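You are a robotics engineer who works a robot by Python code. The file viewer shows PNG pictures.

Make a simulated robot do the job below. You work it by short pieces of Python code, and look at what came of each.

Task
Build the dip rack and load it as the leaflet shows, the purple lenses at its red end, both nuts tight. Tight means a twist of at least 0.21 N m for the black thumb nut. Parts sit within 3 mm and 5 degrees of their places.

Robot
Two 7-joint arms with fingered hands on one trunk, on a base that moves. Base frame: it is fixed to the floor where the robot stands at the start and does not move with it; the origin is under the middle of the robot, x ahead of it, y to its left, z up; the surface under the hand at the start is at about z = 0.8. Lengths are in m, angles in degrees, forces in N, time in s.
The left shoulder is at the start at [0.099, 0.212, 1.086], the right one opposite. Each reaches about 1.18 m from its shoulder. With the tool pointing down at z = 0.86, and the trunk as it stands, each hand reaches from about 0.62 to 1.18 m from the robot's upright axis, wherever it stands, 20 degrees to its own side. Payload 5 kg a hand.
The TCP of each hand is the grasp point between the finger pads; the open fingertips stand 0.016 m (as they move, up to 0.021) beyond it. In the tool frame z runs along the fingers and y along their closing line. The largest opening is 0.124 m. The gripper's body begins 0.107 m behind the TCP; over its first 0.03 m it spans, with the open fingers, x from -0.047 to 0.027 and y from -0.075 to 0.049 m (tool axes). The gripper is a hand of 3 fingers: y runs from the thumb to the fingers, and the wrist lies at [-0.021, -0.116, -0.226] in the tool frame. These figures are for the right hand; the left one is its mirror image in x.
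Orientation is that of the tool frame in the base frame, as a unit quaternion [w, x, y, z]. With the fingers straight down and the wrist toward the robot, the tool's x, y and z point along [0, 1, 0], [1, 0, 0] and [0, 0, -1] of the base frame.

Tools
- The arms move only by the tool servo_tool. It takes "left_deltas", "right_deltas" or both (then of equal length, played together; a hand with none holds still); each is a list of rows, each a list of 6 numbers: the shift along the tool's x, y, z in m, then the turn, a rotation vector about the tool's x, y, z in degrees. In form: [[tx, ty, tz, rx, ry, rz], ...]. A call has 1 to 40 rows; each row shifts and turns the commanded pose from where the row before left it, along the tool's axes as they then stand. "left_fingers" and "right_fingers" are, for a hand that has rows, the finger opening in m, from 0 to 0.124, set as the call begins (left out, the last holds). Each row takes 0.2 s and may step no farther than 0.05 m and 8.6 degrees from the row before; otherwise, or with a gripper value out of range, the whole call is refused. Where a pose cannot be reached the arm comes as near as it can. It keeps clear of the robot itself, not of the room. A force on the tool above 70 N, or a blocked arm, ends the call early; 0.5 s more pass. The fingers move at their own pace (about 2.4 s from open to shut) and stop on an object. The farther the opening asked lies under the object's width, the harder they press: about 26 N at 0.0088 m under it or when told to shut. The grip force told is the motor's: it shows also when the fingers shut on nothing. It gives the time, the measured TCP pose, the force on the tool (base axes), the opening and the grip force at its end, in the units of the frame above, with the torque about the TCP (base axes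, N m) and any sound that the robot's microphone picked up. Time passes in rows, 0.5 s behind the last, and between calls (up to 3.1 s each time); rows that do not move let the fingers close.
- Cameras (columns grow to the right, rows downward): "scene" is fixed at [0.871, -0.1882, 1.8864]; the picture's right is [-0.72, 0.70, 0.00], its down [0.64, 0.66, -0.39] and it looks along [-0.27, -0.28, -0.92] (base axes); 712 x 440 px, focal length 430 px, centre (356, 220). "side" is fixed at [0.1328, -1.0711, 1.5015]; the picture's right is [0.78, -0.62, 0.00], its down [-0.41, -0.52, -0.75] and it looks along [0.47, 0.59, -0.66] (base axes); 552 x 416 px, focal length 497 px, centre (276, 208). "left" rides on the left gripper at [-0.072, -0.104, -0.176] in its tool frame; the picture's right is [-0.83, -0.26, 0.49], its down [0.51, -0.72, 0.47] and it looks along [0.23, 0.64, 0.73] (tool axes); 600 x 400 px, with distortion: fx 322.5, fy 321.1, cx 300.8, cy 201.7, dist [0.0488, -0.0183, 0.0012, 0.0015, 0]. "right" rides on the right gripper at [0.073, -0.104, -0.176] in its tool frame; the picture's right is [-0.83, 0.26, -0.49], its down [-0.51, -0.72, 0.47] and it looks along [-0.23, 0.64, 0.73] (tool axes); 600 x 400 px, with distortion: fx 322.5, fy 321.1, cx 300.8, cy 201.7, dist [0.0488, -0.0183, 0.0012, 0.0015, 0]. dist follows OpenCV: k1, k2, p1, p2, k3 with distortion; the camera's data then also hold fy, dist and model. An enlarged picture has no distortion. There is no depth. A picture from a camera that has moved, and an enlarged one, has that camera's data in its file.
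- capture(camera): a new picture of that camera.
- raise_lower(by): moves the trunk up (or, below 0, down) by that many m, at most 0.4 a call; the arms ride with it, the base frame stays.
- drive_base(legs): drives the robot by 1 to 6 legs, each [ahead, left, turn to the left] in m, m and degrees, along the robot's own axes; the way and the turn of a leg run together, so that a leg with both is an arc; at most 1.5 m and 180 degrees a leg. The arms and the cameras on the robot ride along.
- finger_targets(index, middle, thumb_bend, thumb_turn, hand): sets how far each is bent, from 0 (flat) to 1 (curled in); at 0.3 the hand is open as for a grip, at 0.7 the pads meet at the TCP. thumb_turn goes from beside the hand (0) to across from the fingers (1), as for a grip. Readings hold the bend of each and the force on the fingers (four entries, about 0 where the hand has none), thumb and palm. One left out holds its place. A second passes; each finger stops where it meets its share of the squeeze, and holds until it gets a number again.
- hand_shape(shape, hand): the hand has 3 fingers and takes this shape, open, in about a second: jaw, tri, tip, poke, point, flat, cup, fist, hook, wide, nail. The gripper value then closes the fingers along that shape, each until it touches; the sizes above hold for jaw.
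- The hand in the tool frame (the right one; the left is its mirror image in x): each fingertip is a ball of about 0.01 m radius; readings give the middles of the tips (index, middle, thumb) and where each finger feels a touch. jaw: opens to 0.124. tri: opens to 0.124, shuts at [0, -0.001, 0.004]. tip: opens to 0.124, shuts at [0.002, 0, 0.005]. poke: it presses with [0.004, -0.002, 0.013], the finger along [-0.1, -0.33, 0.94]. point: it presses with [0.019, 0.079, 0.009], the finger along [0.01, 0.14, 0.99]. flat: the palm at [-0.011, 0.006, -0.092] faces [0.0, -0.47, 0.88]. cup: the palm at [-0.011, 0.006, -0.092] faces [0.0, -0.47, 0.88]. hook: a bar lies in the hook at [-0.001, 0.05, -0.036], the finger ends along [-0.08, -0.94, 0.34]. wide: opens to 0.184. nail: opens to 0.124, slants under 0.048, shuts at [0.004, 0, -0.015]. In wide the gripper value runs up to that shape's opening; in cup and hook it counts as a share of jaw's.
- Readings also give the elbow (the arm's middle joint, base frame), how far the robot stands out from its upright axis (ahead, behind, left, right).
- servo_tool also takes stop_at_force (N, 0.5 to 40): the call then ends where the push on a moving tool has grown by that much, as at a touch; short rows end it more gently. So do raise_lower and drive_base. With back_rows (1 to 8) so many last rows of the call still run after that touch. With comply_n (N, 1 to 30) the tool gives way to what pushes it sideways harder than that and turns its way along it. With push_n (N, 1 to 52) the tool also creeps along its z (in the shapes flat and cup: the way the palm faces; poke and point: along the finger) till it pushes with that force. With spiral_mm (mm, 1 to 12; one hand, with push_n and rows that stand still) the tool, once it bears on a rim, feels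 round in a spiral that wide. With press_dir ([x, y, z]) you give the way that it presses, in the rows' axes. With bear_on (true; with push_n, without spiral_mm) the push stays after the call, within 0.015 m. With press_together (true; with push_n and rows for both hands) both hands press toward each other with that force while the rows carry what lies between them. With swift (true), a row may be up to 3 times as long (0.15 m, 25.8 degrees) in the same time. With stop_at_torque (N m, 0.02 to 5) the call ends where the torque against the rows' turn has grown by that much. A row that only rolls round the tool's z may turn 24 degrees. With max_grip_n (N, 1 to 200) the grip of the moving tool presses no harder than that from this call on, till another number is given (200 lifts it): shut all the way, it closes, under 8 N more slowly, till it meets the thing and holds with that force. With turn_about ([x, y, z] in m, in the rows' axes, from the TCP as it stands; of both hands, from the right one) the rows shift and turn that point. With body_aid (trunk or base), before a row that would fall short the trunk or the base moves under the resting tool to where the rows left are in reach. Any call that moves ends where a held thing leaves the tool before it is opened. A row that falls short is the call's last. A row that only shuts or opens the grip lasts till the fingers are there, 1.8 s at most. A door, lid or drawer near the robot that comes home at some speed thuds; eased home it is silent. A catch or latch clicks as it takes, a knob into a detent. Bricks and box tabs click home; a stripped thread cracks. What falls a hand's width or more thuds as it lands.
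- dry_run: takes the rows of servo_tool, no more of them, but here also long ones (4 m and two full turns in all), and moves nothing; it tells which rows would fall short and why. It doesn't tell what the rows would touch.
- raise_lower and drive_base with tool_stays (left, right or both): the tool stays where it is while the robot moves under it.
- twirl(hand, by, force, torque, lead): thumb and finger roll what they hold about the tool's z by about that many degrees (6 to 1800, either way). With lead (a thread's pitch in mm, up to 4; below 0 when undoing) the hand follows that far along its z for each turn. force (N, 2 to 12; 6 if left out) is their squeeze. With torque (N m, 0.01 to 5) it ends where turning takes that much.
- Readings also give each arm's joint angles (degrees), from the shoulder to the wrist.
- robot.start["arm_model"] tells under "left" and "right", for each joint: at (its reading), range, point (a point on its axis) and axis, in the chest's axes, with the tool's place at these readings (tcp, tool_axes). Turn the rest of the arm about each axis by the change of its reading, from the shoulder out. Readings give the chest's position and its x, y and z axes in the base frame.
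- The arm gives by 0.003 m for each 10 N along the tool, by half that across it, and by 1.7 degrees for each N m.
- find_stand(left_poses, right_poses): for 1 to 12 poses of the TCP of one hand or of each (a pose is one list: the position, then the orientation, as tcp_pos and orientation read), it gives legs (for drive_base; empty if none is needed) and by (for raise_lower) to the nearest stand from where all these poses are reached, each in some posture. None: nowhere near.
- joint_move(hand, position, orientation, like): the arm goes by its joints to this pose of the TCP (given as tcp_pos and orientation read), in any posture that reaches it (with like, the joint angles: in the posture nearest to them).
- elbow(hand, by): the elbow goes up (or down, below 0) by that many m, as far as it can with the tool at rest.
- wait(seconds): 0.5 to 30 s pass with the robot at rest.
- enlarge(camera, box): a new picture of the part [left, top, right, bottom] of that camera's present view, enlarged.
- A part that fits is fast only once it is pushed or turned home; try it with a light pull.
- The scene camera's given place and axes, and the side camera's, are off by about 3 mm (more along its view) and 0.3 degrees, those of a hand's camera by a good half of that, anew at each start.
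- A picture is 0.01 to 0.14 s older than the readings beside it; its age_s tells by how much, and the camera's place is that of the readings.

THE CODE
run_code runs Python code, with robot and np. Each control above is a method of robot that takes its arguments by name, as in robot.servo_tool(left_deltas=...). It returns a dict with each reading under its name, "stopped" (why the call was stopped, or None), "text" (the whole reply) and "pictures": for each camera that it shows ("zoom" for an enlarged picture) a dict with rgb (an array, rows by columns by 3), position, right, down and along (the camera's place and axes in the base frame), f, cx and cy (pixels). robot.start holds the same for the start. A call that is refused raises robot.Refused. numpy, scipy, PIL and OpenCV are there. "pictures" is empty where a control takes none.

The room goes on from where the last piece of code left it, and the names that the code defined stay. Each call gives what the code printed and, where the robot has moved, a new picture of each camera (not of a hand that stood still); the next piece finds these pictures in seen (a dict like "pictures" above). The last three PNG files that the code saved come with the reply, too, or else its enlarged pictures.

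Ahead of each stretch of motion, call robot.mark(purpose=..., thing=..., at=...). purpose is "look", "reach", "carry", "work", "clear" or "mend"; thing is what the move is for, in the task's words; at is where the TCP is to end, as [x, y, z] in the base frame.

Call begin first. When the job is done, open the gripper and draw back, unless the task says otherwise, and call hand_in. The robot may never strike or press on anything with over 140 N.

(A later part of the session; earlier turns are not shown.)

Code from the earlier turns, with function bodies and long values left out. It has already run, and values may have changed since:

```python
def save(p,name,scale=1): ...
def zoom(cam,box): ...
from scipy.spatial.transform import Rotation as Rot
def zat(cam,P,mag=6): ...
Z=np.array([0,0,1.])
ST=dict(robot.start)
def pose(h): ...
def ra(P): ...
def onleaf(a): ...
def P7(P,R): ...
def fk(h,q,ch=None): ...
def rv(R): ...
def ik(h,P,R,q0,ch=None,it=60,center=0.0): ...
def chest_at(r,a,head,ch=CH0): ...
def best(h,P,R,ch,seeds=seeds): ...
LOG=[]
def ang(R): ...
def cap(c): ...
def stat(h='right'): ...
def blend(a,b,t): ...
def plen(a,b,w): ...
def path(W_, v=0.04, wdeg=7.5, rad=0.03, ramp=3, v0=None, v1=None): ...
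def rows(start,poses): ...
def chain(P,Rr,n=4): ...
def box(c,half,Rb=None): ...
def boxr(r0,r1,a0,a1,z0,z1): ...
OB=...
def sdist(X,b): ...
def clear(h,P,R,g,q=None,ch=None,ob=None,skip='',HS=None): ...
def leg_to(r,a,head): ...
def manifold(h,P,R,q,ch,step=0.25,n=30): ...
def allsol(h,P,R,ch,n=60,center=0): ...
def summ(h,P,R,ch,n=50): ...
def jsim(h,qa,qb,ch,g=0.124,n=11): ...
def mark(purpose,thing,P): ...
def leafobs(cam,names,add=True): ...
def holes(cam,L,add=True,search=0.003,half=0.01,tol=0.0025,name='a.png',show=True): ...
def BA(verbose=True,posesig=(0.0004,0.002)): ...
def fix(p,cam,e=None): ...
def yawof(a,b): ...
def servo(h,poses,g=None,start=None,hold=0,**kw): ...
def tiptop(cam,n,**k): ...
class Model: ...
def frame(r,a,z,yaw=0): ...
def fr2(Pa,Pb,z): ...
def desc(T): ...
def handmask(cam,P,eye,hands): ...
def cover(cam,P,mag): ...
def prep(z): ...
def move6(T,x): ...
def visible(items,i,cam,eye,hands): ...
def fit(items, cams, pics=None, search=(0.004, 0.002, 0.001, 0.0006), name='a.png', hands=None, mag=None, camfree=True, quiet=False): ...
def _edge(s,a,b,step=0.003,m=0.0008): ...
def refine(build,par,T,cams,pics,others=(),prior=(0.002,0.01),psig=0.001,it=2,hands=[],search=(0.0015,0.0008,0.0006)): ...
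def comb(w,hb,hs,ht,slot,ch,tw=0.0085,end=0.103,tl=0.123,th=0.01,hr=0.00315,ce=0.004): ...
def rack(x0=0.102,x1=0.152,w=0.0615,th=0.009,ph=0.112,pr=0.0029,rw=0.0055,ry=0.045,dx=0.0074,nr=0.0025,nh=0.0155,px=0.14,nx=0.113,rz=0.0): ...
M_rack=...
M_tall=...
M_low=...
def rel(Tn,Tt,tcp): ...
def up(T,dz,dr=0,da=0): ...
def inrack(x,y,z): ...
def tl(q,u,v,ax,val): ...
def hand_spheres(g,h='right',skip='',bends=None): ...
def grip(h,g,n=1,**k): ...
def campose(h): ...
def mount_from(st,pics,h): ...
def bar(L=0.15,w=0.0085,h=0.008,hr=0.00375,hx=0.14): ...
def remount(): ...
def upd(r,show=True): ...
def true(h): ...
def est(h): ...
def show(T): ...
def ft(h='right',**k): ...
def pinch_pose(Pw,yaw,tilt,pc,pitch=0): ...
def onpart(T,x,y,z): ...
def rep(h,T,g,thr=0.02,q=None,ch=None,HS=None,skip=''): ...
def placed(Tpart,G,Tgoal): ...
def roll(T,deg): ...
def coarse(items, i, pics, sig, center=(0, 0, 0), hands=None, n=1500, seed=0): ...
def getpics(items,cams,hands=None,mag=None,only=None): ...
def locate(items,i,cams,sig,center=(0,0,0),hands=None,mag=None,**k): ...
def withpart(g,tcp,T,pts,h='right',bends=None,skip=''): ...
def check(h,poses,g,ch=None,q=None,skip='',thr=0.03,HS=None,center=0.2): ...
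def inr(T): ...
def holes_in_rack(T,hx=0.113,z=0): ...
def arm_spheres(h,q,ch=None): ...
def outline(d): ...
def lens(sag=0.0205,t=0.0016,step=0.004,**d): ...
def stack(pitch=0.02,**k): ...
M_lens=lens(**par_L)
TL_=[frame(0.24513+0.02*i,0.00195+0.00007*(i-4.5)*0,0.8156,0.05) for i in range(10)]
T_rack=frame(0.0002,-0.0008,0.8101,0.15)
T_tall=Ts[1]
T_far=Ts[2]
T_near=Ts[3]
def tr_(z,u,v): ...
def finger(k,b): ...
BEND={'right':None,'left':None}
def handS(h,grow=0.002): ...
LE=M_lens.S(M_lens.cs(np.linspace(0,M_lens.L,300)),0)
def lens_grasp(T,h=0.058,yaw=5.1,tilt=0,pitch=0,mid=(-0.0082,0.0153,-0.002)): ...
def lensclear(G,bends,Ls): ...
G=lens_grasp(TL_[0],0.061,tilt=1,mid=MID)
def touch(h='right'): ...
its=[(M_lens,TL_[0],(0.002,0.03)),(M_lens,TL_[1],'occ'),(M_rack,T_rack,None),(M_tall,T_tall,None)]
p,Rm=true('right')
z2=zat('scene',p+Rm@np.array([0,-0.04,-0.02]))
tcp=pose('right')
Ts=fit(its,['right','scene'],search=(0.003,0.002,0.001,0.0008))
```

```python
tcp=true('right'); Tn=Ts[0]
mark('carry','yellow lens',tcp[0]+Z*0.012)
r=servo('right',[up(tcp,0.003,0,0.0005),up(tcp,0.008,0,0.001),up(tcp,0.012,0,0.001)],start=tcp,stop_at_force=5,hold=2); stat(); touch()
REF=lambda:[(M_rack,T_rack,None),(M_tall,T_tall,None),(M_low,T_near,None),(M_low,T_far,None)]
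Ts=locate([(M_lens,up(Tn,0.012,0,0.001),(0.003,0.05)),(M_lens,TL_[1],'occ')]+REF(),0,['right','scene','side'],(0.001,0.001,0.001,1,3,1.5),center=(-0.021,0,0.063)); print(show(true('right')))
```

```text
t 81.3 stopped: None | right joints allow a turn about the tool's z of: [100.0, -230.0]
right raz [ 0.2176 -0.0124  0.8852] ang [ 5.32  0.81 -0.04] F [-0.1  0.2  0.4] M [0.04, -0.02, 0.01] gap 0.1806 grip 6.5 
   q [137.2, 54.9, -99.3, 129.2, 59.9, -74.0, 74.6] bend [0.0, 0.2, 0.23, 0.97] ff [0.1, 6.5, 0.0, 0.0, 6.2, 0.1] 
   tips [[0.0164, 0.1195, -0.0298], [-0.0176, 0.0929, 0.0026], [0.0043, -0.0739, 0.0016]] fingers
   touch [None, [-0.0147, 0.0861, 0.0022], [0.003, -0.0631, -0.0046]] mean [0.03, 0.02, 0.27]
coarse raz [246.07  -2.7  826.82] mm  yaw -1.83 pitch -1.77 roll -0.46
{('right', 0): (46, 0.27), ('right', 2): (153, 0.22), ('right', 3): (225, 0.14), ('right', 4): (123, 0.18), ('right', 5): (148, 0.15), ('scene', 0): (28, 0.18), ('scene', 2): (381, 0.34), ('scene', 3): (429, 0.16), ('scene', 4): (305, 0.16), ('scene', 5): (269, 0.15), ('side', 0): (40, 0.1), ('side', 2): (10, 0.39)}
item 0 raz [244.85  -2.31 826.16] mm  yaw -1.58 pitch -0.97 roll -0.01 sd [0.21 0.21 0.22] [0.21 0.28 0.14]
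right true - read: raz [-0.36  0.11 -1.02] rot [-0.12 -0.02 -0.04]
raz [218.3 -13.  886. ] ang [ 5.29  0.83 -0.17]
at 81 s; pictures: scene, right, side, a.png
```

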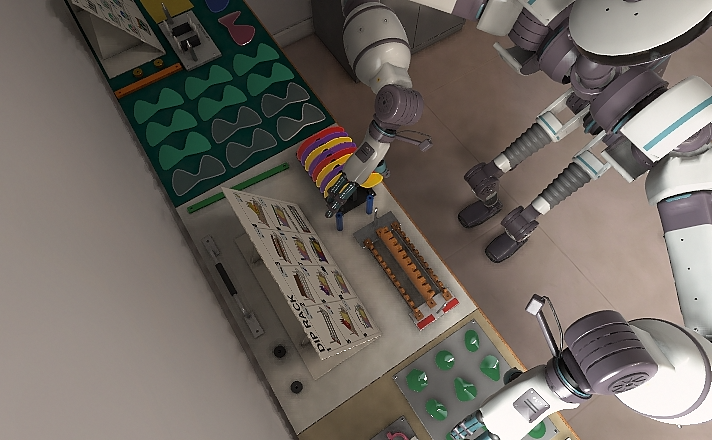

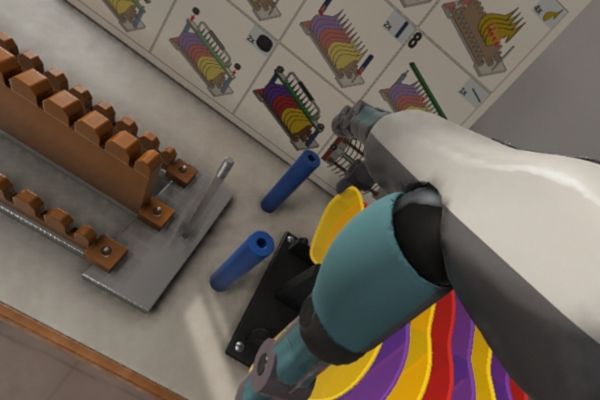

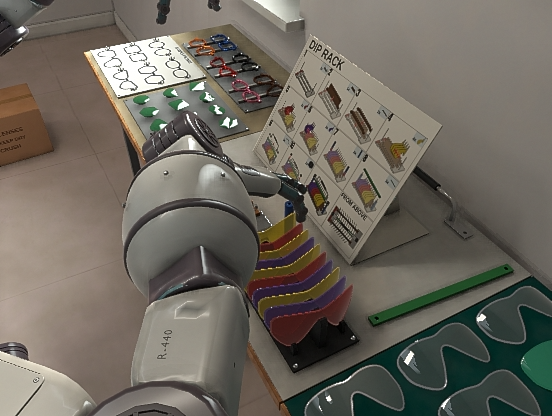

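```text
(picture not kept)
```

```python
import inspect
stat('right'); 
print(seen.keys())
```

```text
right raz [ 0.2176 -0.0124  0.8852] ang [ 5.32  0.81 -0.04] F [-0.1  0.2  0.4] M [0.04, -0.02, 0.01] gap 0.1806 grip 6.5 
   q [137.2, 54.9, -99.3, 129.2, 59.9, -74.0, 74.6] bend [0.0, 0.2, 0.23, 0.97] ff [0.1, 6.5, 0.0, 0.0, 6.2, 0.1] 
   tips [[0.0164, 0.1195, -0.0298], [-0.0176, 0.0929, 0.0026], [0.0043, -0.0739, 0.0016]] fingers
dict_keys(['scene', 'right', 'left', 'side'])
at 81 s; pictures: none, as the robot has not moved
```

```python
from PIL import Image
for c in ['scene','right','side']:
    p=robot.capture(camera=c)['pictures'][c]
    Image.fromarray(p['rgb']).resize((p['rgb'].shape[1]*2,p['rgb'].shape[0]*2),Image.LANCZOS).save(f'v_{c}.png')
```

```text
at 81 s; pictures: v_scene.png, v_right.png, v_side.png
```

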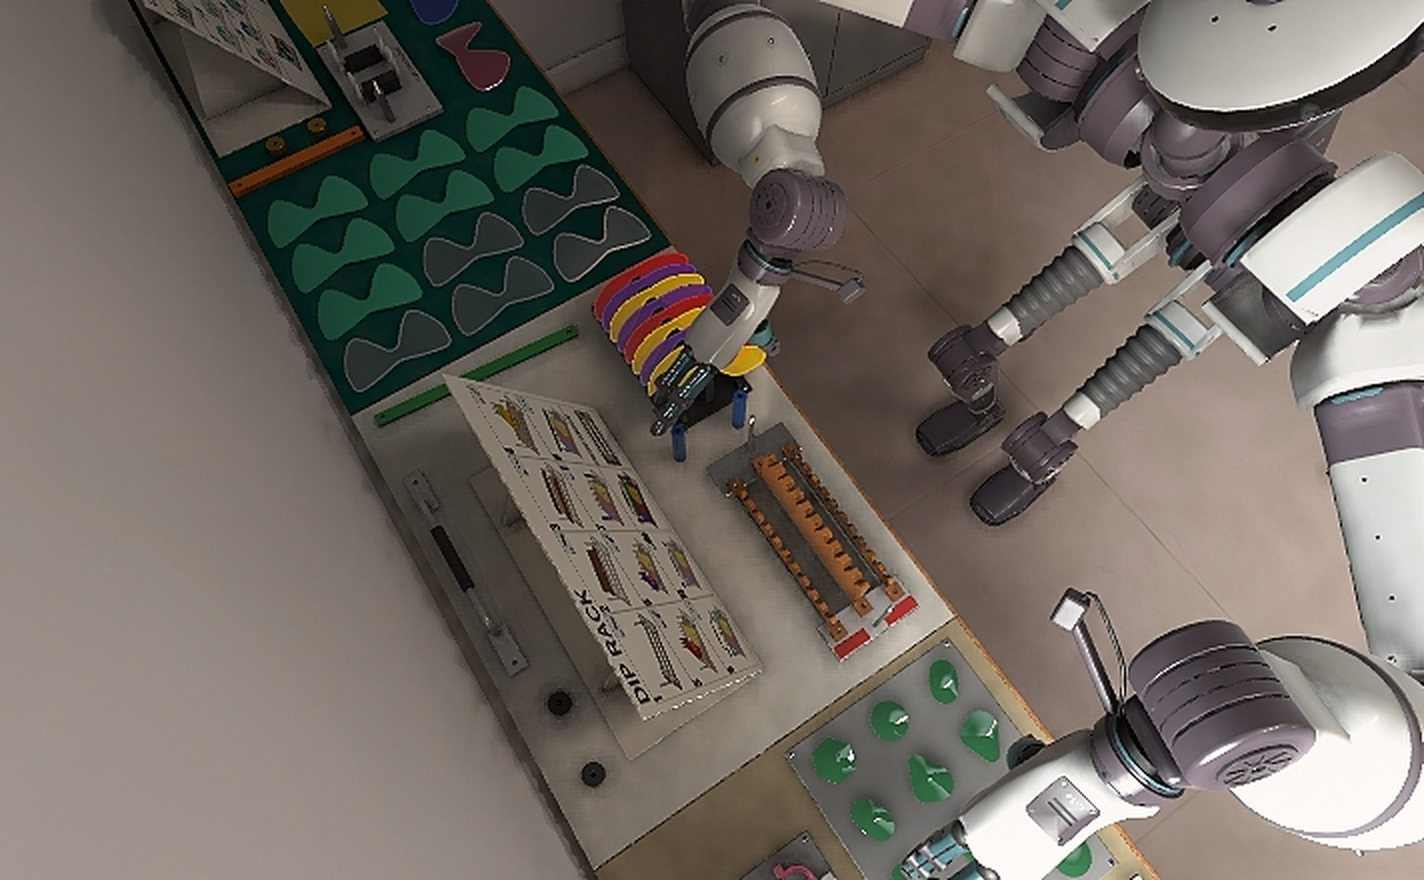

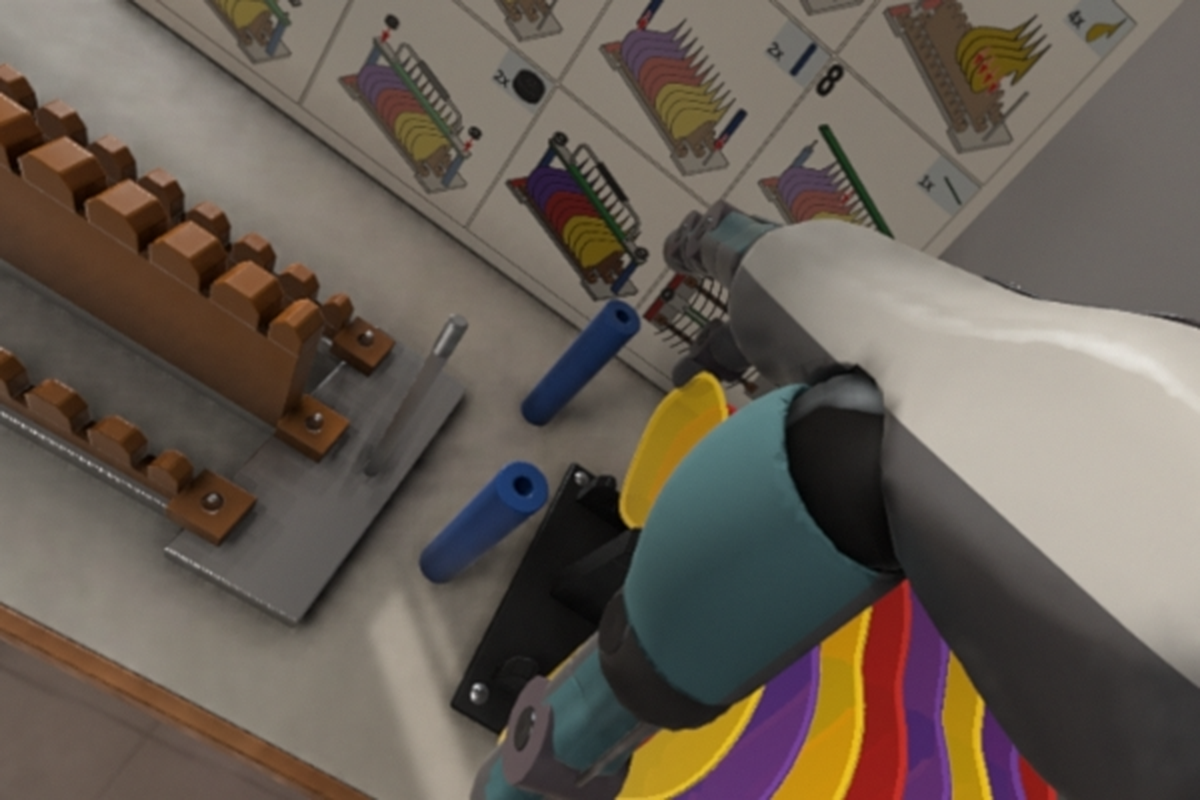

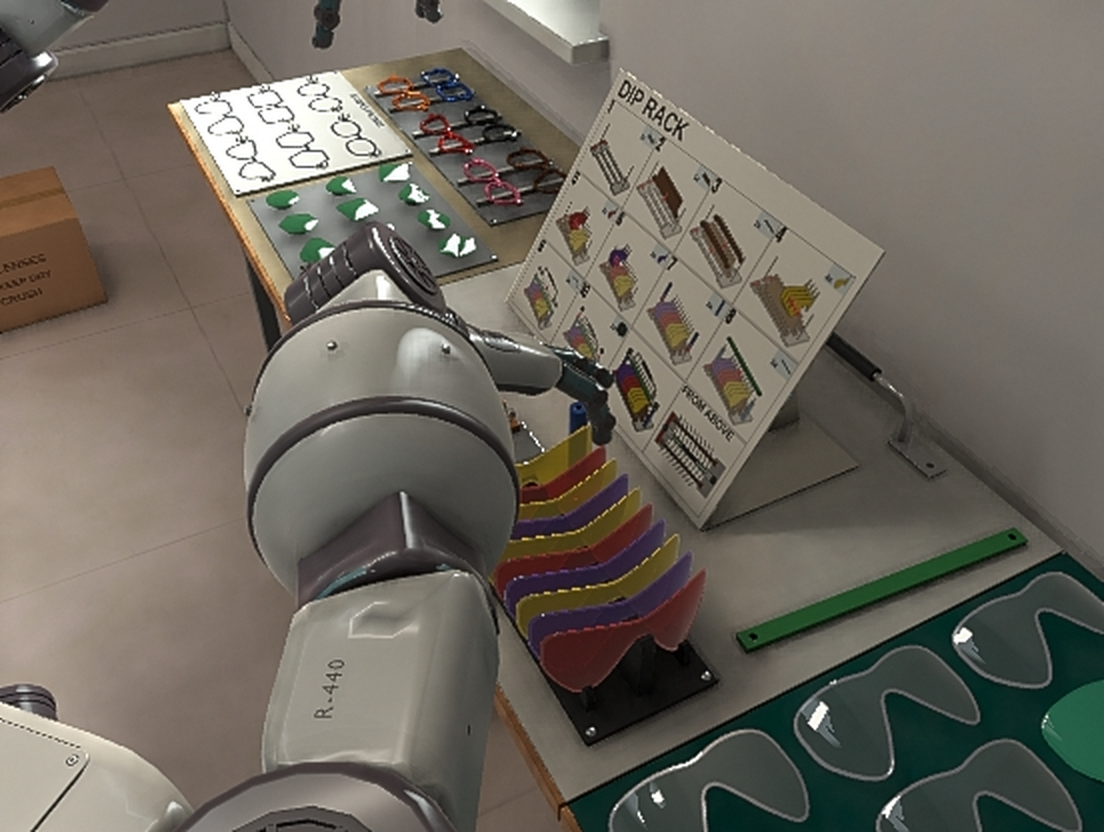

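```python
print(OB.keys()); print(OB['leaflet'],OB['lenses'],OB['postR'],OB['S1'])
print(show(est('right')),show(true('right')),desc(Ts[0]))
```

```text
dict_keys(['leaflet', 'leafbase', 'wall', 'table', 'postL', 'postR', 'S1', 'S2', 'handle', 'strut1', 'strut2', 'sill', 'tall', 'green', 'near', 'far', 'lenses'])
(array([0.1016, 0.2212, 0.934 ]), array([0.2105, 0.002 , 0.151 ]), array([[ 1.   ,  0.   ,  0.   ],
       [ 0.   ,  0.866,  0.5  ],
       [ 0.   , -0.5  ,  0.866]])) (array([0.326 , 0.002 , 0.8462]), array([0.104 , 0.078 , 0.0478]), array([[1., 0., 0.],
       [0., 1., 0.],
       [0., 0., 1.]])) (array([0.141 , 0.    , 0.8593]), array([0.003 , 0.003 , 0.0608]), array([[1., 0., 0.],
       [0., 1., 0.],
       [0., 0., 1.]])) (array([0.1875, 0.0805, 0.8422]), array([0.0095, 0.0095, 0.0438]), array([[1., 0., 0.],
       [0., 1., 0.],
       [0., 0., 1.]]))
raz [218.  -12.7 885.9] ang [ 5.32  0.77 -0.09] raz [218.3 -13.  886. ] ang [ 5.29  0.83 -0.17] raz [244.85  -2.31 826.16] mm  yaw -1.58 pitch -0.97 roll -0.01
at 81 s; pictures: none, as the robot has not moved
```

```python
SEAT=0.0093
def slotT(x,z=SEAT): return inrack(x,0,z)
Lnow=Ts[0]; tcp=true('right')
HOLD=(tcp[1].T@(Lnow[0]-tcp[0]), tcp[1].T@Lnow[1])   # lens in the tool frame
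print(HOLD[0], Rot.from_matrix(HOLD[1]).as_euler('xyz',degrees=True))
def lens_at(tcp,H=None): H=H or HOLD; return tcp[0]+tcp[1]@H[0],tcp[1]@H[1]
def tcp_for(L,H=None): H=H or HOLD; R=L[1]@H[1].T; return L[0]-R@H[0],R
G=tcp_for(slotT(0.09,0.032)); print(show(G))
ztop=0.936+(tcp[0][2]-Lnow[0][2])
W_=[tcp,up(tcp,ztop-tcp[0][2]),up(G,ztop-G[0][2]),G]
ps=path(W_,v=0.04,rad=0.028,ramp=2)
HS=withpart(0.1,tcp,Lnow,np.hstack([LE[::3],np.full((len(LE[::3]),1),0.001)]),bends=BEND['right'])
check('right',ps,0.1,HS=HS,center=0)
for P in ps: print((ra(lens_at(P)[0])*1000).round(0),end=' ')
```

```text
[-0.0273  0.0091  0.0598] [-179.203     0.7027 -173.1127]
raz [ 65.  -12.1 902.4] ang [7.04 0.71 0.79]
11 rows; ik err 0.0000 margin (15, 0, array([138.,  55., -99., 129.,  62., -75.,  74.])) end [138.  35. -98. 124.  62. -78.  86.] {'S1': (23, 'm', 0), 'tall': (6, 'part', 10), 'near': (6, 'part', 10), 'far': (7, 'part', 10), 'lenses': (-23, 'part', 0)}
[245.  -2. 839.] [245.  -2. 863.] [245.  -2. 901.] [232.  -2. 933.] [195.  -2. 936.] [157.  -1. 936.] [119.  -1. 936.] [ 91.  -1. 917.] [ 90.  -1. 879.] [ 90.  -1. 855.] [ 90.  -1. 842.]
at 81 s; pictures: none, as the robot has not moved
```

```python
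mark('carry','first yellow lens',tcp_for(slotT(0.09))[0])
r=servo('right',ps,start=tcp)
stat(); touch()
Lp=lens_at(G)
items=REF()+[(M_lens,Lp,(0.003,0.04))]
Ts=locate(items,4,['right','scene','side'],[0.002,0.002,0.002,0.02,0.02,0.02])
print(inr(Ts[4])); print(show(true('right')),show(pose('right')))
```

```text
t 84.0 stopped: None | right joints allow a turn about the tool's z of: [100.0, -240.0]
right raz [ 0.0657 -0.0135  0.9018] ang [7.03 0.91 0.54] F [-0.7  0.2  0. ] M [0.01, -0.03, -0.01] gap 0.1805 grip 5.7 
   q [138.2, 35.4, -98.2, 123.5, 61.6, -78.5, 85.8] bend [0.0, 0.2, 0.23, 0.97] ff [0.0, 6.4, 0.0, 0.0, 6.0, 0.0] 
   tips [[0.0164, 0.1195, -0.0298], [-0.0176, 0.0929, 0.0026], [0.0043, -0.0739, 0.0016]] fingers
   touch [None, [-0.0152, 0.0855, 0.0016], [0.0041, -0.063, -0.0057]] mean None
coarse raz [ 91.29  -1.78 841.13] mm  yaw -0.02 pitch -0.06 roll 0.07
{('right', 0): (174, 0.31), ('right', 1): (336, 0.16), ('right', 2): (230, 0.15), ('right', 3): (200, 0.22), ('right', 4): (52, 0.13), ('scene', 0): (300, 0.34), ('scene', 1): (318, 0.15), ('scene', 2): (240, 0.15), ('scene', 3): (180, 0.13), ('scene', 4): (18, 0.19), ('side', 4): (9, 0.29)}
item 4 raz [ 90.91   0.27 840.93] mm  yaw 0.02 pitch -1.56 roll 0.10 sd [0.32 0.21 0.41] [0.23 0.55 0.17]
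right true - read: raz [-1.56  1.03  0.32] rot [ 0.04 -0.    0.05]
rack xyz [90.72  0.83 30.83] yaw -0.13 pitch -1.56 roll 0.10
raz [ 65.  -11.8 902. ] ang [7.14 1.05 0.59] raz [ 65.7 -13.5 901.8] ang [7.03 0.91 0.54]
at 84 s; pictures: scene, right, side, a.png
```

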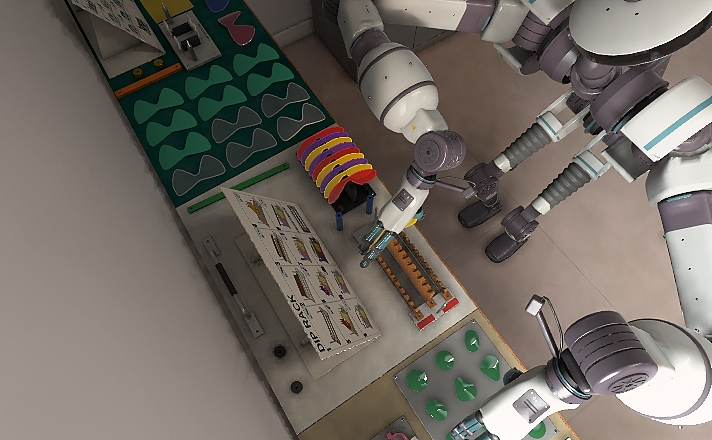

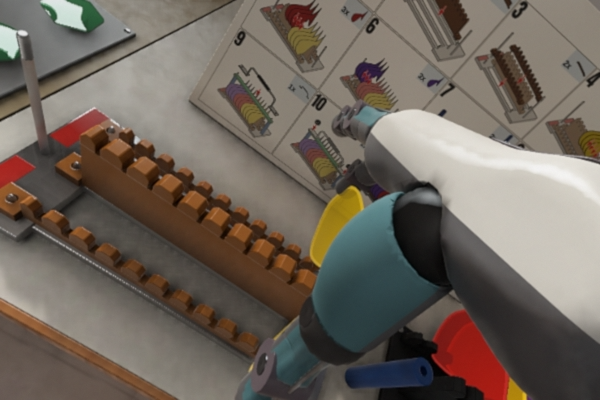

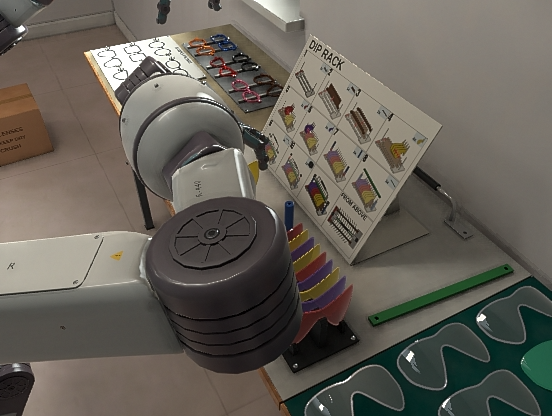

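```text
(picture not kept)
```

```python
tcp=true('right'); Lh=lens_at(tcp); print(inr(Lh))
Lnow=blend(Ts[4],Lh,0.4)
G=rel(Lnow,slotT(0.09,SEAT-0.001),tcp); G1=rel(Lnow,slotT(0.09,0.026),tcp)
ps=[G1]+[blend(G1,G,t) for t in (0.27,0.54,0.8,1)]
r=servo('right',ps,start=tcp,stop_at_force=3)
stat(); touch()
Lp=rel(tcp,est('right'),Lnow); print(inr(Lp))
```

```text
rack xyz [90.31 -0.01 31.69] yaw 0.11 pitch -0.25 roll -0.31
t 85.3 stopped: None | right joints allow a turn about the tool's z of: [130.0, -240.0]
right raz [ 0.0655 -0.0136  0.8814] ang [7.11 0.38 1.61] F [0.1 0.2 0.5] M [-0.01, 0.03, -0.01] gap 0.1805 grip 6.5 
   q [136.0, 35.9, -98.7, 124.1, 58.5, -77.4, 87.2] bend [0.0, 0.2, 0.23, 0.97] ff [0.1, 6.4, 0.0, 0.0, 6.3, 0.0] 
   tips [[0.0164, 0.1195, -0.0298], [-0.0176, 0.0929, 0.0026], [0.0047, -0.0741, 0.0022]] fingers
   touch [None, [-0.0145, 0.0855, 0.0002], [0.0041, -0.0639, -0.0049]] mean None
rack xyz [89.09 -0.21 10.14] yaw -0.12 pitch 0.13 roll 0.48
at 85 s; pictures: scene, right, side
```

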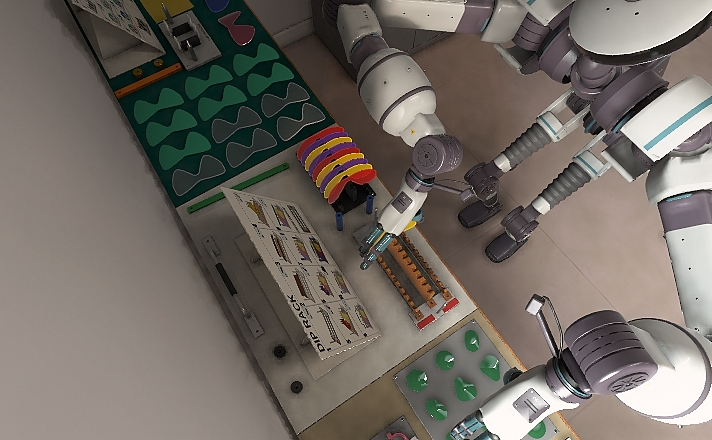

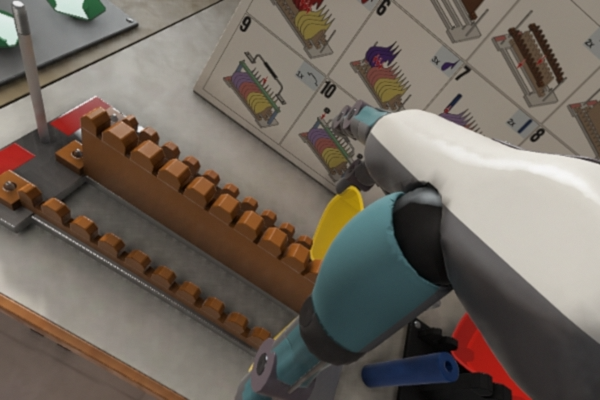

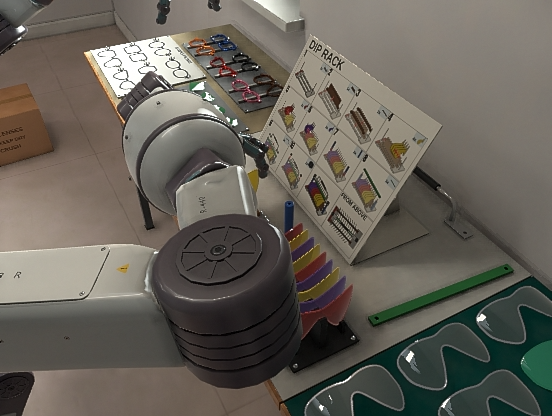

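```python
items=REF()+[(M_lens,Lp,(0.002,0.02))]
Ts=fit(items,['right','scene','side'],search=(0.002,0.001,0.0006),name=None)
print(inr(Ts[4])); print(show(true('right')),show(pose('right')))
for b in (0.10,0.12,0.13,0.14,0.16): print(b, finger('m',b)[-1].round(4))
for b in (0.10,0.14,0.16,0.18,0.2,0.23): print(b, finger('t',b)[-1].round(4))
print(ST['right_finger_bends'] if 'right_finger_bends' in ST else [k for k in ST if k.startswith('right')])
```

```text
{('right', 0): (164, 0.31), ('right', 1): (323, 0.15), ('right', 2): (221, 0.17), ('right', 3): (141, 0.2), ('right', 4): (39, 0.12), ('scene', 0): (298, 0.33), ('scene', 1): (314, 0.16), ('scene', 2): (240, 0.15), ('scene', 3): (177, 0.14), ('scene', 4): (16, 0.1), ('side', 4): (12, 0.21)}
item 4 raz [ 89.86  -0.85 820.29] mm  yaw -0.04 pitch -0.39 roll 0.44 sd [0.37 0.24 0.41] [0.26 0.47 0.15]
right true - read: raz [ 1.43 -0.85  0.44] rot [-0.18 -0.15  0.06]
rack xyz [89.66 -0.28 10.19] yaw -0.19 pitch -0.39 roll 0.44
raz [ 65.2 -13.1 881.8] ang [7.07 0.54 1.66] raz [ 65.5 -13.6 881.4] ang [7.11 0.38 1.61]
0.1 [-0.0157  0.1134 -0.0118]
0.12 [-0.0158  0.1106 -0.0102]
0.13 [-0.0158  0.1085 -0.0094]
0.14 [-0.0158  0.1063 -0.0085]
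0.16 [-0.0158  0.102  -0.0068]
0.1 [-0.0008 -0.0911 -0.0055]
0.14 [-0.0006 -0.0873 -0.004 ]
0.16 [-0.0005 -0.0854 -0.0032]
0.18 [-0.0004 -0.0835 -0.0025]
0.2 [-0.0004 -0.0816 -0.0017]
0.23 [-0.0003 -0.0787 -0.0006]
['right_tcp_pos', 'right_orientation', 'right_contact_force', 'right_moment', 'right_finger_gap', 'right_finger_force', 'right_shape', 'right_bend', 'right_finger forces', 'right_fingertips', 'right_joint angles', 'right_elbow', "right joints allow a turn about the tool's z of", 'right_mean force', 'right_touch']
at 85 s; pictures: 688_zoom.png, 689_zoom.png, 690_zoom.png
```

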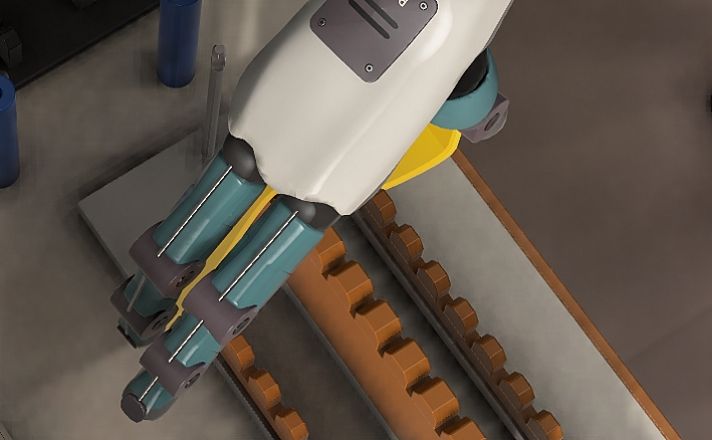

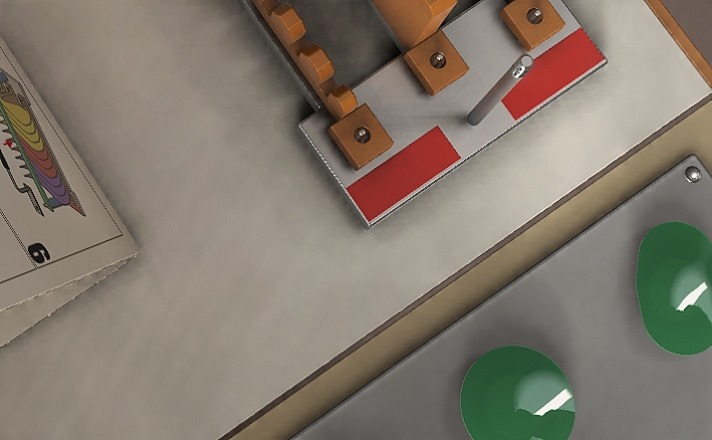

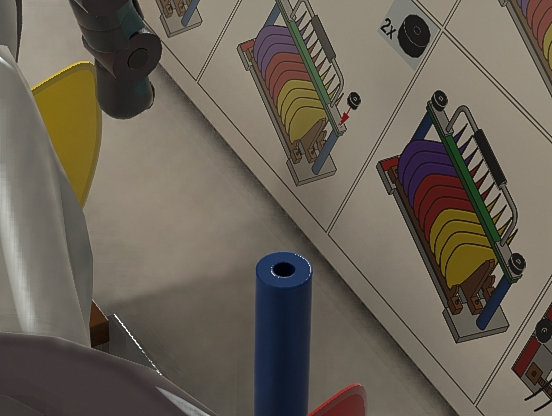

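```python
mark('clear','first yellow lens',pose('right')[0])
r=ft(middle=0.13,thumb_bend=0.16,thumb_turn=1.0)
stat(); touch()
BEND['right']=dict(i=0,m=0.13,t=0.16)
items=REF()+[(M_lens,slotT(0.09),(0.002,0.02))]
Ts=fit(items,['right','scene','side'],search=(0.002,0.001,0.0006),name=None)
print(inr(Ts[4])); print(show(true('right')),show(pose('right')))
LR={0:Ts[4]}
tcp=true('right')
Gn=lens_grasp(TL_[2],h=0.061,yaw=6.3,tilt=0.8,mid=(-0.0075,0.011,-0.002)); print(show(Gn)); print(show(tcp_for(TL_[2])))
print(lensclear(Gn,BEND['right'],{j:TL_[j] for j in range(1,6)}))
print(lensclear(Gn,dict(i=0,m=0.19,t=0.28),{j:TL_[j] for j in range(1,6)}))
```

```text
t 86.5 stopped: None | 
right raz [ 0.0657 -0.0135  0.8815] ang [7.11 0.38 1.61] F [-0.2 -0.5 -0.5] M [-0.02, 0.02, -0.01] gap 0.1917 grip 0.0 
   q [136.0, 35.9, -98.7, 124.1, 58.5, -77.4, 87.2] bend [0.0, 0.13, 0.27, 0.98] ff [0.1, 0.1, 0.0, 0.0, 0.0, 0.0] 
   tips [[0.0164, 0.1195, -0.0298], [-0.0156, 0.1068, -0.0048], [0.0017, -0.0862, -0.0031]] fingers
   touch None mean [-0.05, 0.11, -0.02]
{('right', 0): (162, 0.26), ('right', 1): (325, 0.14), ('right', 2): (225, 0.17), ('right', 3): (140, 0.18), ('right', 4): (41, 0.24), ('scene', 0): (296, 0.34), ('scene', 1): (315, 0.16), ('scene', 2): (239, 0.14), ('scene', 3): (178, 0.13), ('scene', 4): (27, 0.24), ('side', 4): (16, 0.25)}
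item 4 raz [ 89.33  -1.77 819.82] mm  yaw -0.31 pitch 0.26 roll -0.18 sd [0.36 0.26 0.37] [0.26 0.39 0.12]
right true - read: raz [ 1.29 -0.72  0.03] rot [-0.18 -0.2   0.05]
rack xyz [89.13 -1.21  9.72] yaw -0.46 pitch 0.26 roll -0.18
raz [ 65.3 -13.  881.4] ang [7.06 0.51 1.59] raz [ 65.7 -13.5 881.5] ang [7.11 0.38 1.61]
raz [257.6  -9.9 874.8] ang [ 6.35  0.8  -0.  ]
raz [259.9  -9.5 875.9] ang [6.94 0.71 0.79]
{(2, 't'): (np.float64(6.9), 72)}
{(1, 'm'): (np.float64(11.4), 71), (1, 't'): (np.float64(7.5), 78), (2, 'm'): (np.float64(0.2), 62), (2, 't'): (np.float64(-3.8), 69), (3, 't'): (np.float64(8.6), 68)}
at 87 s; pictures: scene, right, side, 702_zoom.png, 703_zoom.png, 704_zoom.png
```

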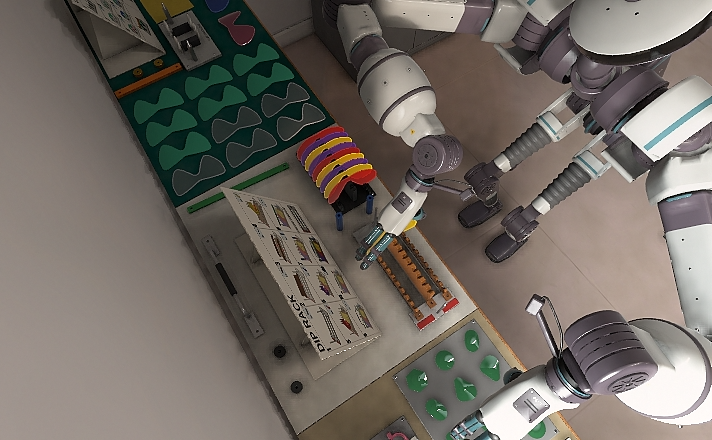

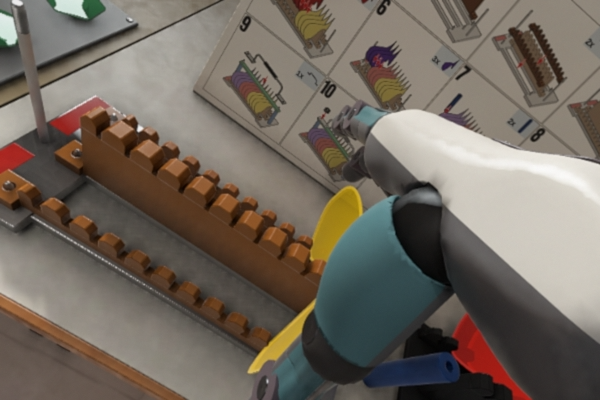

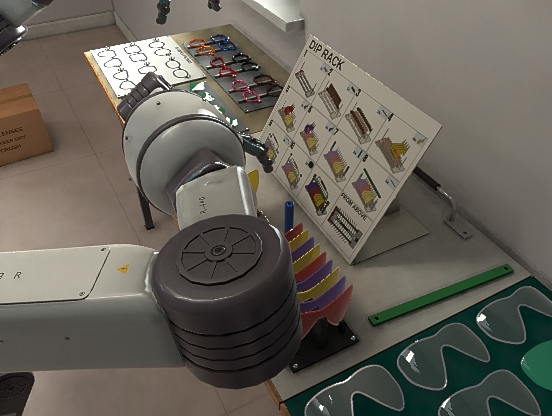

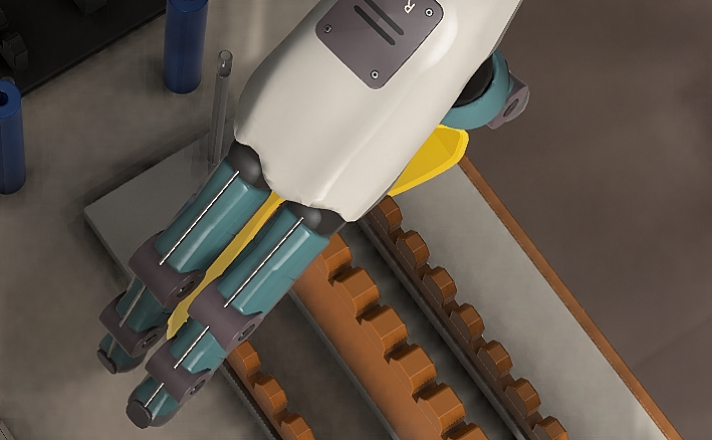

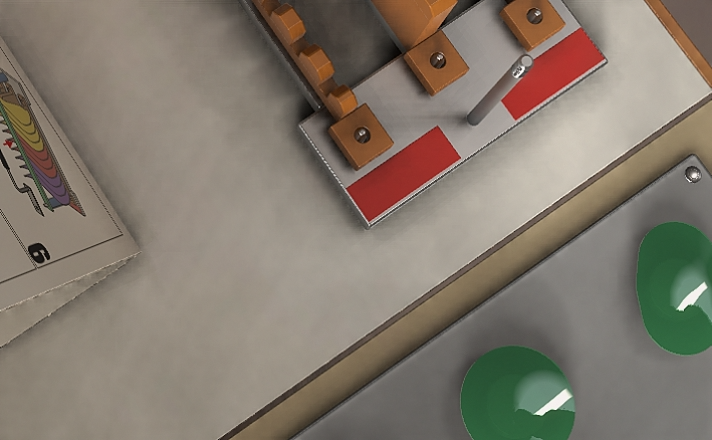

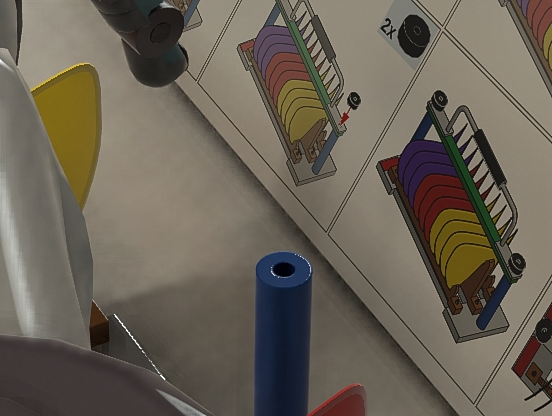

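```python
COL='YRYPYRPYPR'; INSTAND=set(range(1,10))
def grasp_of(T): return lens_grasp(T,h=0.061,yaw=6.4,tilt=0.8,mid=(-0.0072,0.0105,-0.002))
def reach_lens(i,what,go=True):
    tcp=true('right'); G=grasp_of(TL_[i]); zt=0.942
    W_=[tcp,up(tcp,zt-tcp[0][2]),up(G,zt-G[0][2]),G]
    ps=path(W_,v=0.042,rad=0.028,ramp=2,v1=3)
    OB2=OB.pop('lenses')
    check('right',ps,0.1,HS=hand_spheres(0.1,bends=BEND['right']),center=0); OB['lenses']=OB2
    Ls={j:TL_[j] for j in INSTAND}; Ls.update({100+k:v for k,v in LR.items()}); w={}
    for P in ps:
        for k,v in lensclear(P,BEND['right'],Ls).items(): w[k]=min(w.get(k,99),float(v[0]))
    print(w)
    if go:
        mark('reach',what,G[0]); servo('right',ps,start=tcp); stat()
    return G
G=reach_lens(2,'second yellow lens',go=False)
```

```text
10 rows; ik err 0.0000 margin (15, 7, array([139.,  60., -99., 129.,  63., -72.,  68.])) end [ 136.   60. -100.  129.   60.  -70.   69.] {'S1': (30, 'i', 9)}
{(2, 't'): 6.5}
at 87 s; pictures: none, as the robot has not moved
```

```python
G=reach_lens(2,'second yellow lens')
def stand_items(i):
    return [(M_lens,TL_[j],(0.001,0.01) if j==i else None) for j in sorted(INSTAND)], sorted(INSTAND).index(i)
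def meas_stand(i,name=None):
    it,k=stand_items(i); items=it+REF()
    Ts=fit(items,['right','scene','side'],search=(0.002,0.001,0.0006),name=name,quiet=False)
    tcp=true('right'); Gd=grasp_of(Ts[k]); print('lens',desc(Ts[k])); print('true',show(tcp),'\nwant',show(Gd),'\nread',show(pose('right')))
    return Ts[k],tcp,Gd
Lm,tcp,Gd=meas_stand(2,'a.png')
```

```text
10 rows; ik err 0.0000 margin (15, 7, array([139.,  60., -99., 129.,  63., -72.,  68.])) end [ 136.   60. -100.  129.   60.  -70.   69.] {'S1': (30, 'i', 9)}
{(2, 't'): 6.5}
t 88.9 stopped: None | right joints allow a turn about the tool's z of: [110.0, -230.0]
right raz [ 0.2597 -0.0105  0.8727] ang [6.46 0.82 0.29] F [ 0.6  0.5 -0.8] M [0.01, 0.0, 0.0] gap 0.1922 grip 0.0 
   q [136.8, 60.1, -100.3, 128.9, 60.0, -70.1, 68.9] bend [0.0, 0.13, 0.24, 0.99] ff [0.0, 0.0, 0.1, 0.0, 0.0, 0.1] 
   tips [[0.0164, 0.1195, -0.0298], [-0.0152, 0.1082, -0.0049], [0.0016, -0.0857, -0.0033]] fingers
{('right', 0): (132, 0.18), ('right', 1): (39, 0.11), ('right', 2): (1, 0.69), ('right', 3): (4, 0.32), ('right', 4): (8, 0.07), ('right', 5): (4, 0.03), ('right', 6): (1, 0.27), ('right', 9): (124, 0.25), ('right', 10): (153, 0.13), ('right', 11): (78, 0.16), ('right', 12): (107, 0.18), ('scene', 0): (104, 0.31), ('scene', 1): (25, 0.37), ('scene', 2): (1, 0.12), ('scene', 3): (27, 0.33), ('scene', 4): (62, 0.31), ('scene', 5): (78, 0.26), ('scene', 6): (96, 0.35), ('scene', 7): (99, 0.33), ('scene', 8): (108, 0.41), ('scene', 9): (368, 0.34), ('scene', 10): (412, 0.15), ('scene', 11): (257, 0.14), ('scene', 12): (249, 0.15), ('side', 0): (44, 0.33), ('side', 1): (55, 0.13), ('side', 2): (56, 0.14), ('side', 3): (64, 0.18), ('side', 4): (63, 0.18), ('side', 5): (73, 0.14), ('side', 6): (78, 0.16), ('side', 7): (93, 0.22),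 ('side', 8): (140, 0.22), ('side', 9): (32, 0.31)}
item 1 raz [284.76   1.98 815.37] mm  yaw 0.08 pitch 0.11 roll -0.24 sd [0.21 0.25 0.18] [0.22 0.22 0.13]
right true - read: raz [-0.52 -0.87  1.78] rot [-0.06  0.06  0.04]
lens raz [284.76   1.98 815.37] mm  yaw 0.08 pitch 0.11 roll -0.24
true raz [259.1  -9.5 875.2] ang [6.45 0.84 0.22] 
want raz [257.6  -9.1 874.6] ang [6.48 1.02 0.13] 
read raz [259.7 -10.5 872.7] ang [6.46 0.82 0.29]
at 89 s; pictures: scene, right, side, a.png
```

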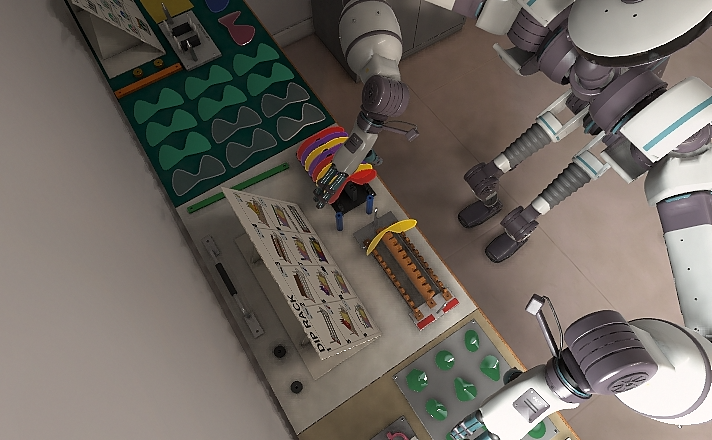

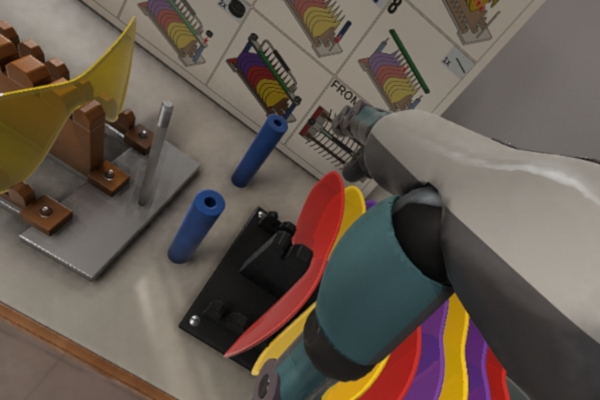

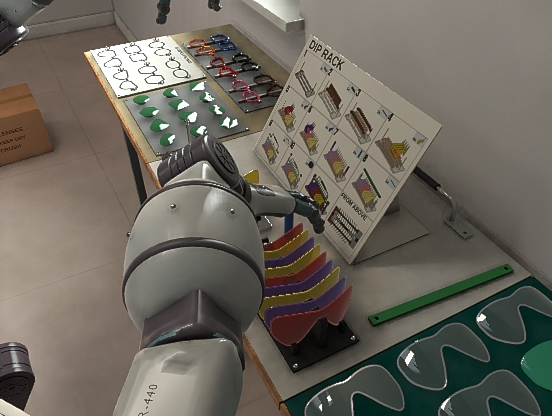

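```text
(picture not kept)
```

```python
def close_lens(what):
    mark('reach',what,pose('right')[0])
    ft(middle=0.24,thumb_bend=0.30,thumb_turn=1.0); stat(); touch()
    BEND['right']=dict(i=0,m=0.17,t=0.29)
close_lens('second yellow lens')
def meas_stand(i,name=None,sig=(0.001,0.01)):
    it=[(M_lens,TL_[j],sig if j==i else None) for j in sorted(INSTAND)]; k=sorted(INSTAND).index(i)
    items=it+REF()+[(M_lens,T,None) for T in LR.values()]
    Ts=fit(items,['right','scene','side'],search=(0.002,0.001,0.0006),name=name,quiet=True)
    tcp=true('right'); Gd=grasp_of(Ts[k]); print('lens',desc(Ts[k])); print('true',show(tcp),'\nwant',show(Gd),'\nread',show(pose('right')))
    H=(tcp[1].T@(Ts[k][0]-tcp[0]), tcp[1].T@Ts[k][1]); print('hold',(H[0]*1000).round(1),Rot.from_matrix(H[1]).as_euler('xyz',degrees=True).round(1))
    return Ts[k],tcp,Gd
Lm,tcp,Gd=meas_stand(2,None,(0.002,0.02))
```

```text
t 90.0 stopped: None | 
right raz [ 0.259  -0.0085  0.8743] ang [6.46 0.74 0.22] F [ 1.3 -0.3  1.3] M [-0.01, -0.02, 0.0] gap 0.1816 grip 3.2 
   q [136.9, 60.2, -100.3, 128.9, 60.0, -70.1, 68.8] bend [0.0, 0.2, 0.28, 0.95] ff [0.0, 3.4, 0.0, 0.1, 2.8, 0.1] 
   tips [[0.0164, 0.1195, -0.0298], [-0.0165, 0.0929, 0.0023], [0.0069, -0.0746, 0.0023]] fingers
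   touch [None, [-0.0148, 0.0862, -0.0002], [0.006, -0.0634, -0.0072]] mean [0.16, -0.41, 1.33]
lens raz [284.72   1.42 816.35] mm  yaw -0.36 pitch -0.14 roll -0.29
true raz [259.2  -9.3 875.6] ang [6.5  0.91 0.04] 
want raz [257.2  -9.4 875.5] ang [ 6.04  1.1  -0.11] 
read raz [259.   -8.5 874.3] ang [6.46 0.74 0.22]
hold [-26.6   8.7  59.1] [-179.4    0.1 -173.1]
at 90 s; pictures: scene, right, side, 742_zoom.png, 743_zoom.png, 744_zoom.png
```

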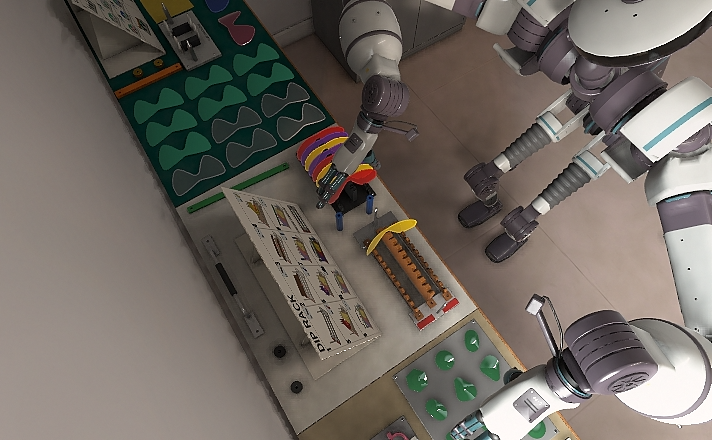

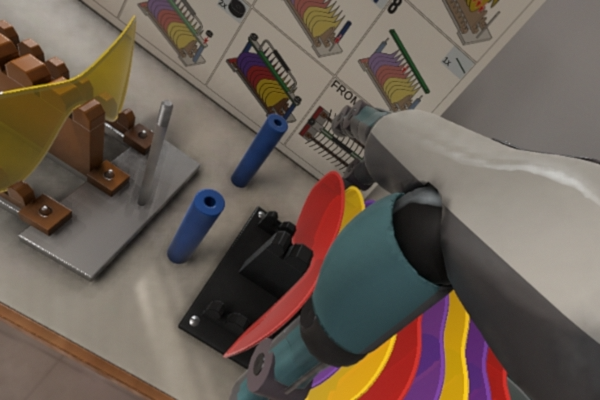

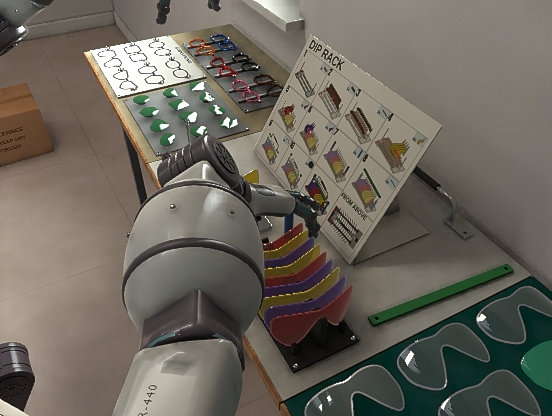

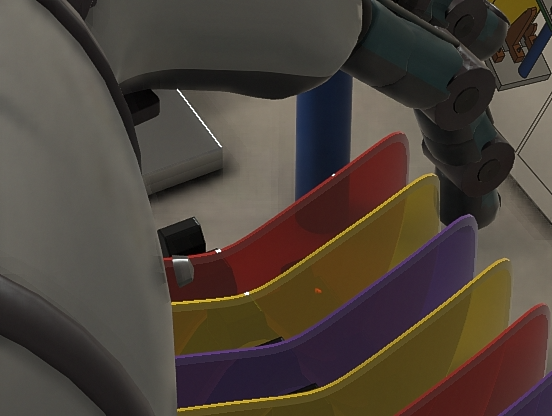

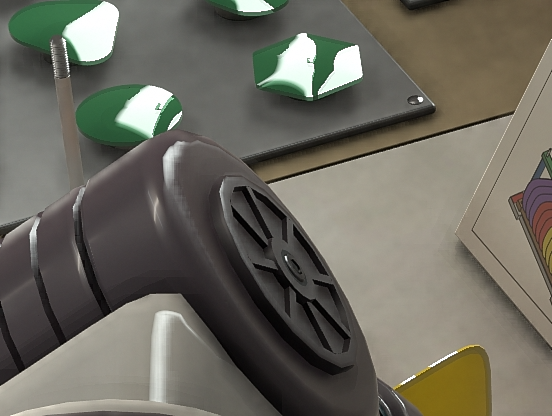

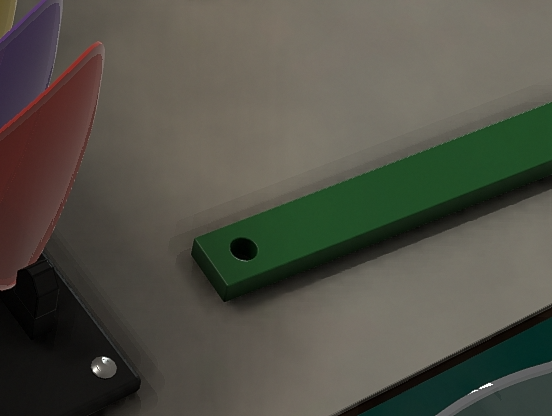

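```python
r=robot.capture(camera='right'); print([k for k in r if k!='pictures']); print(r['text'][:600])
```

```text
['stopped', 'text', 'taken']
taken
at 90 s; pictures: none, as the robot has not moved
```

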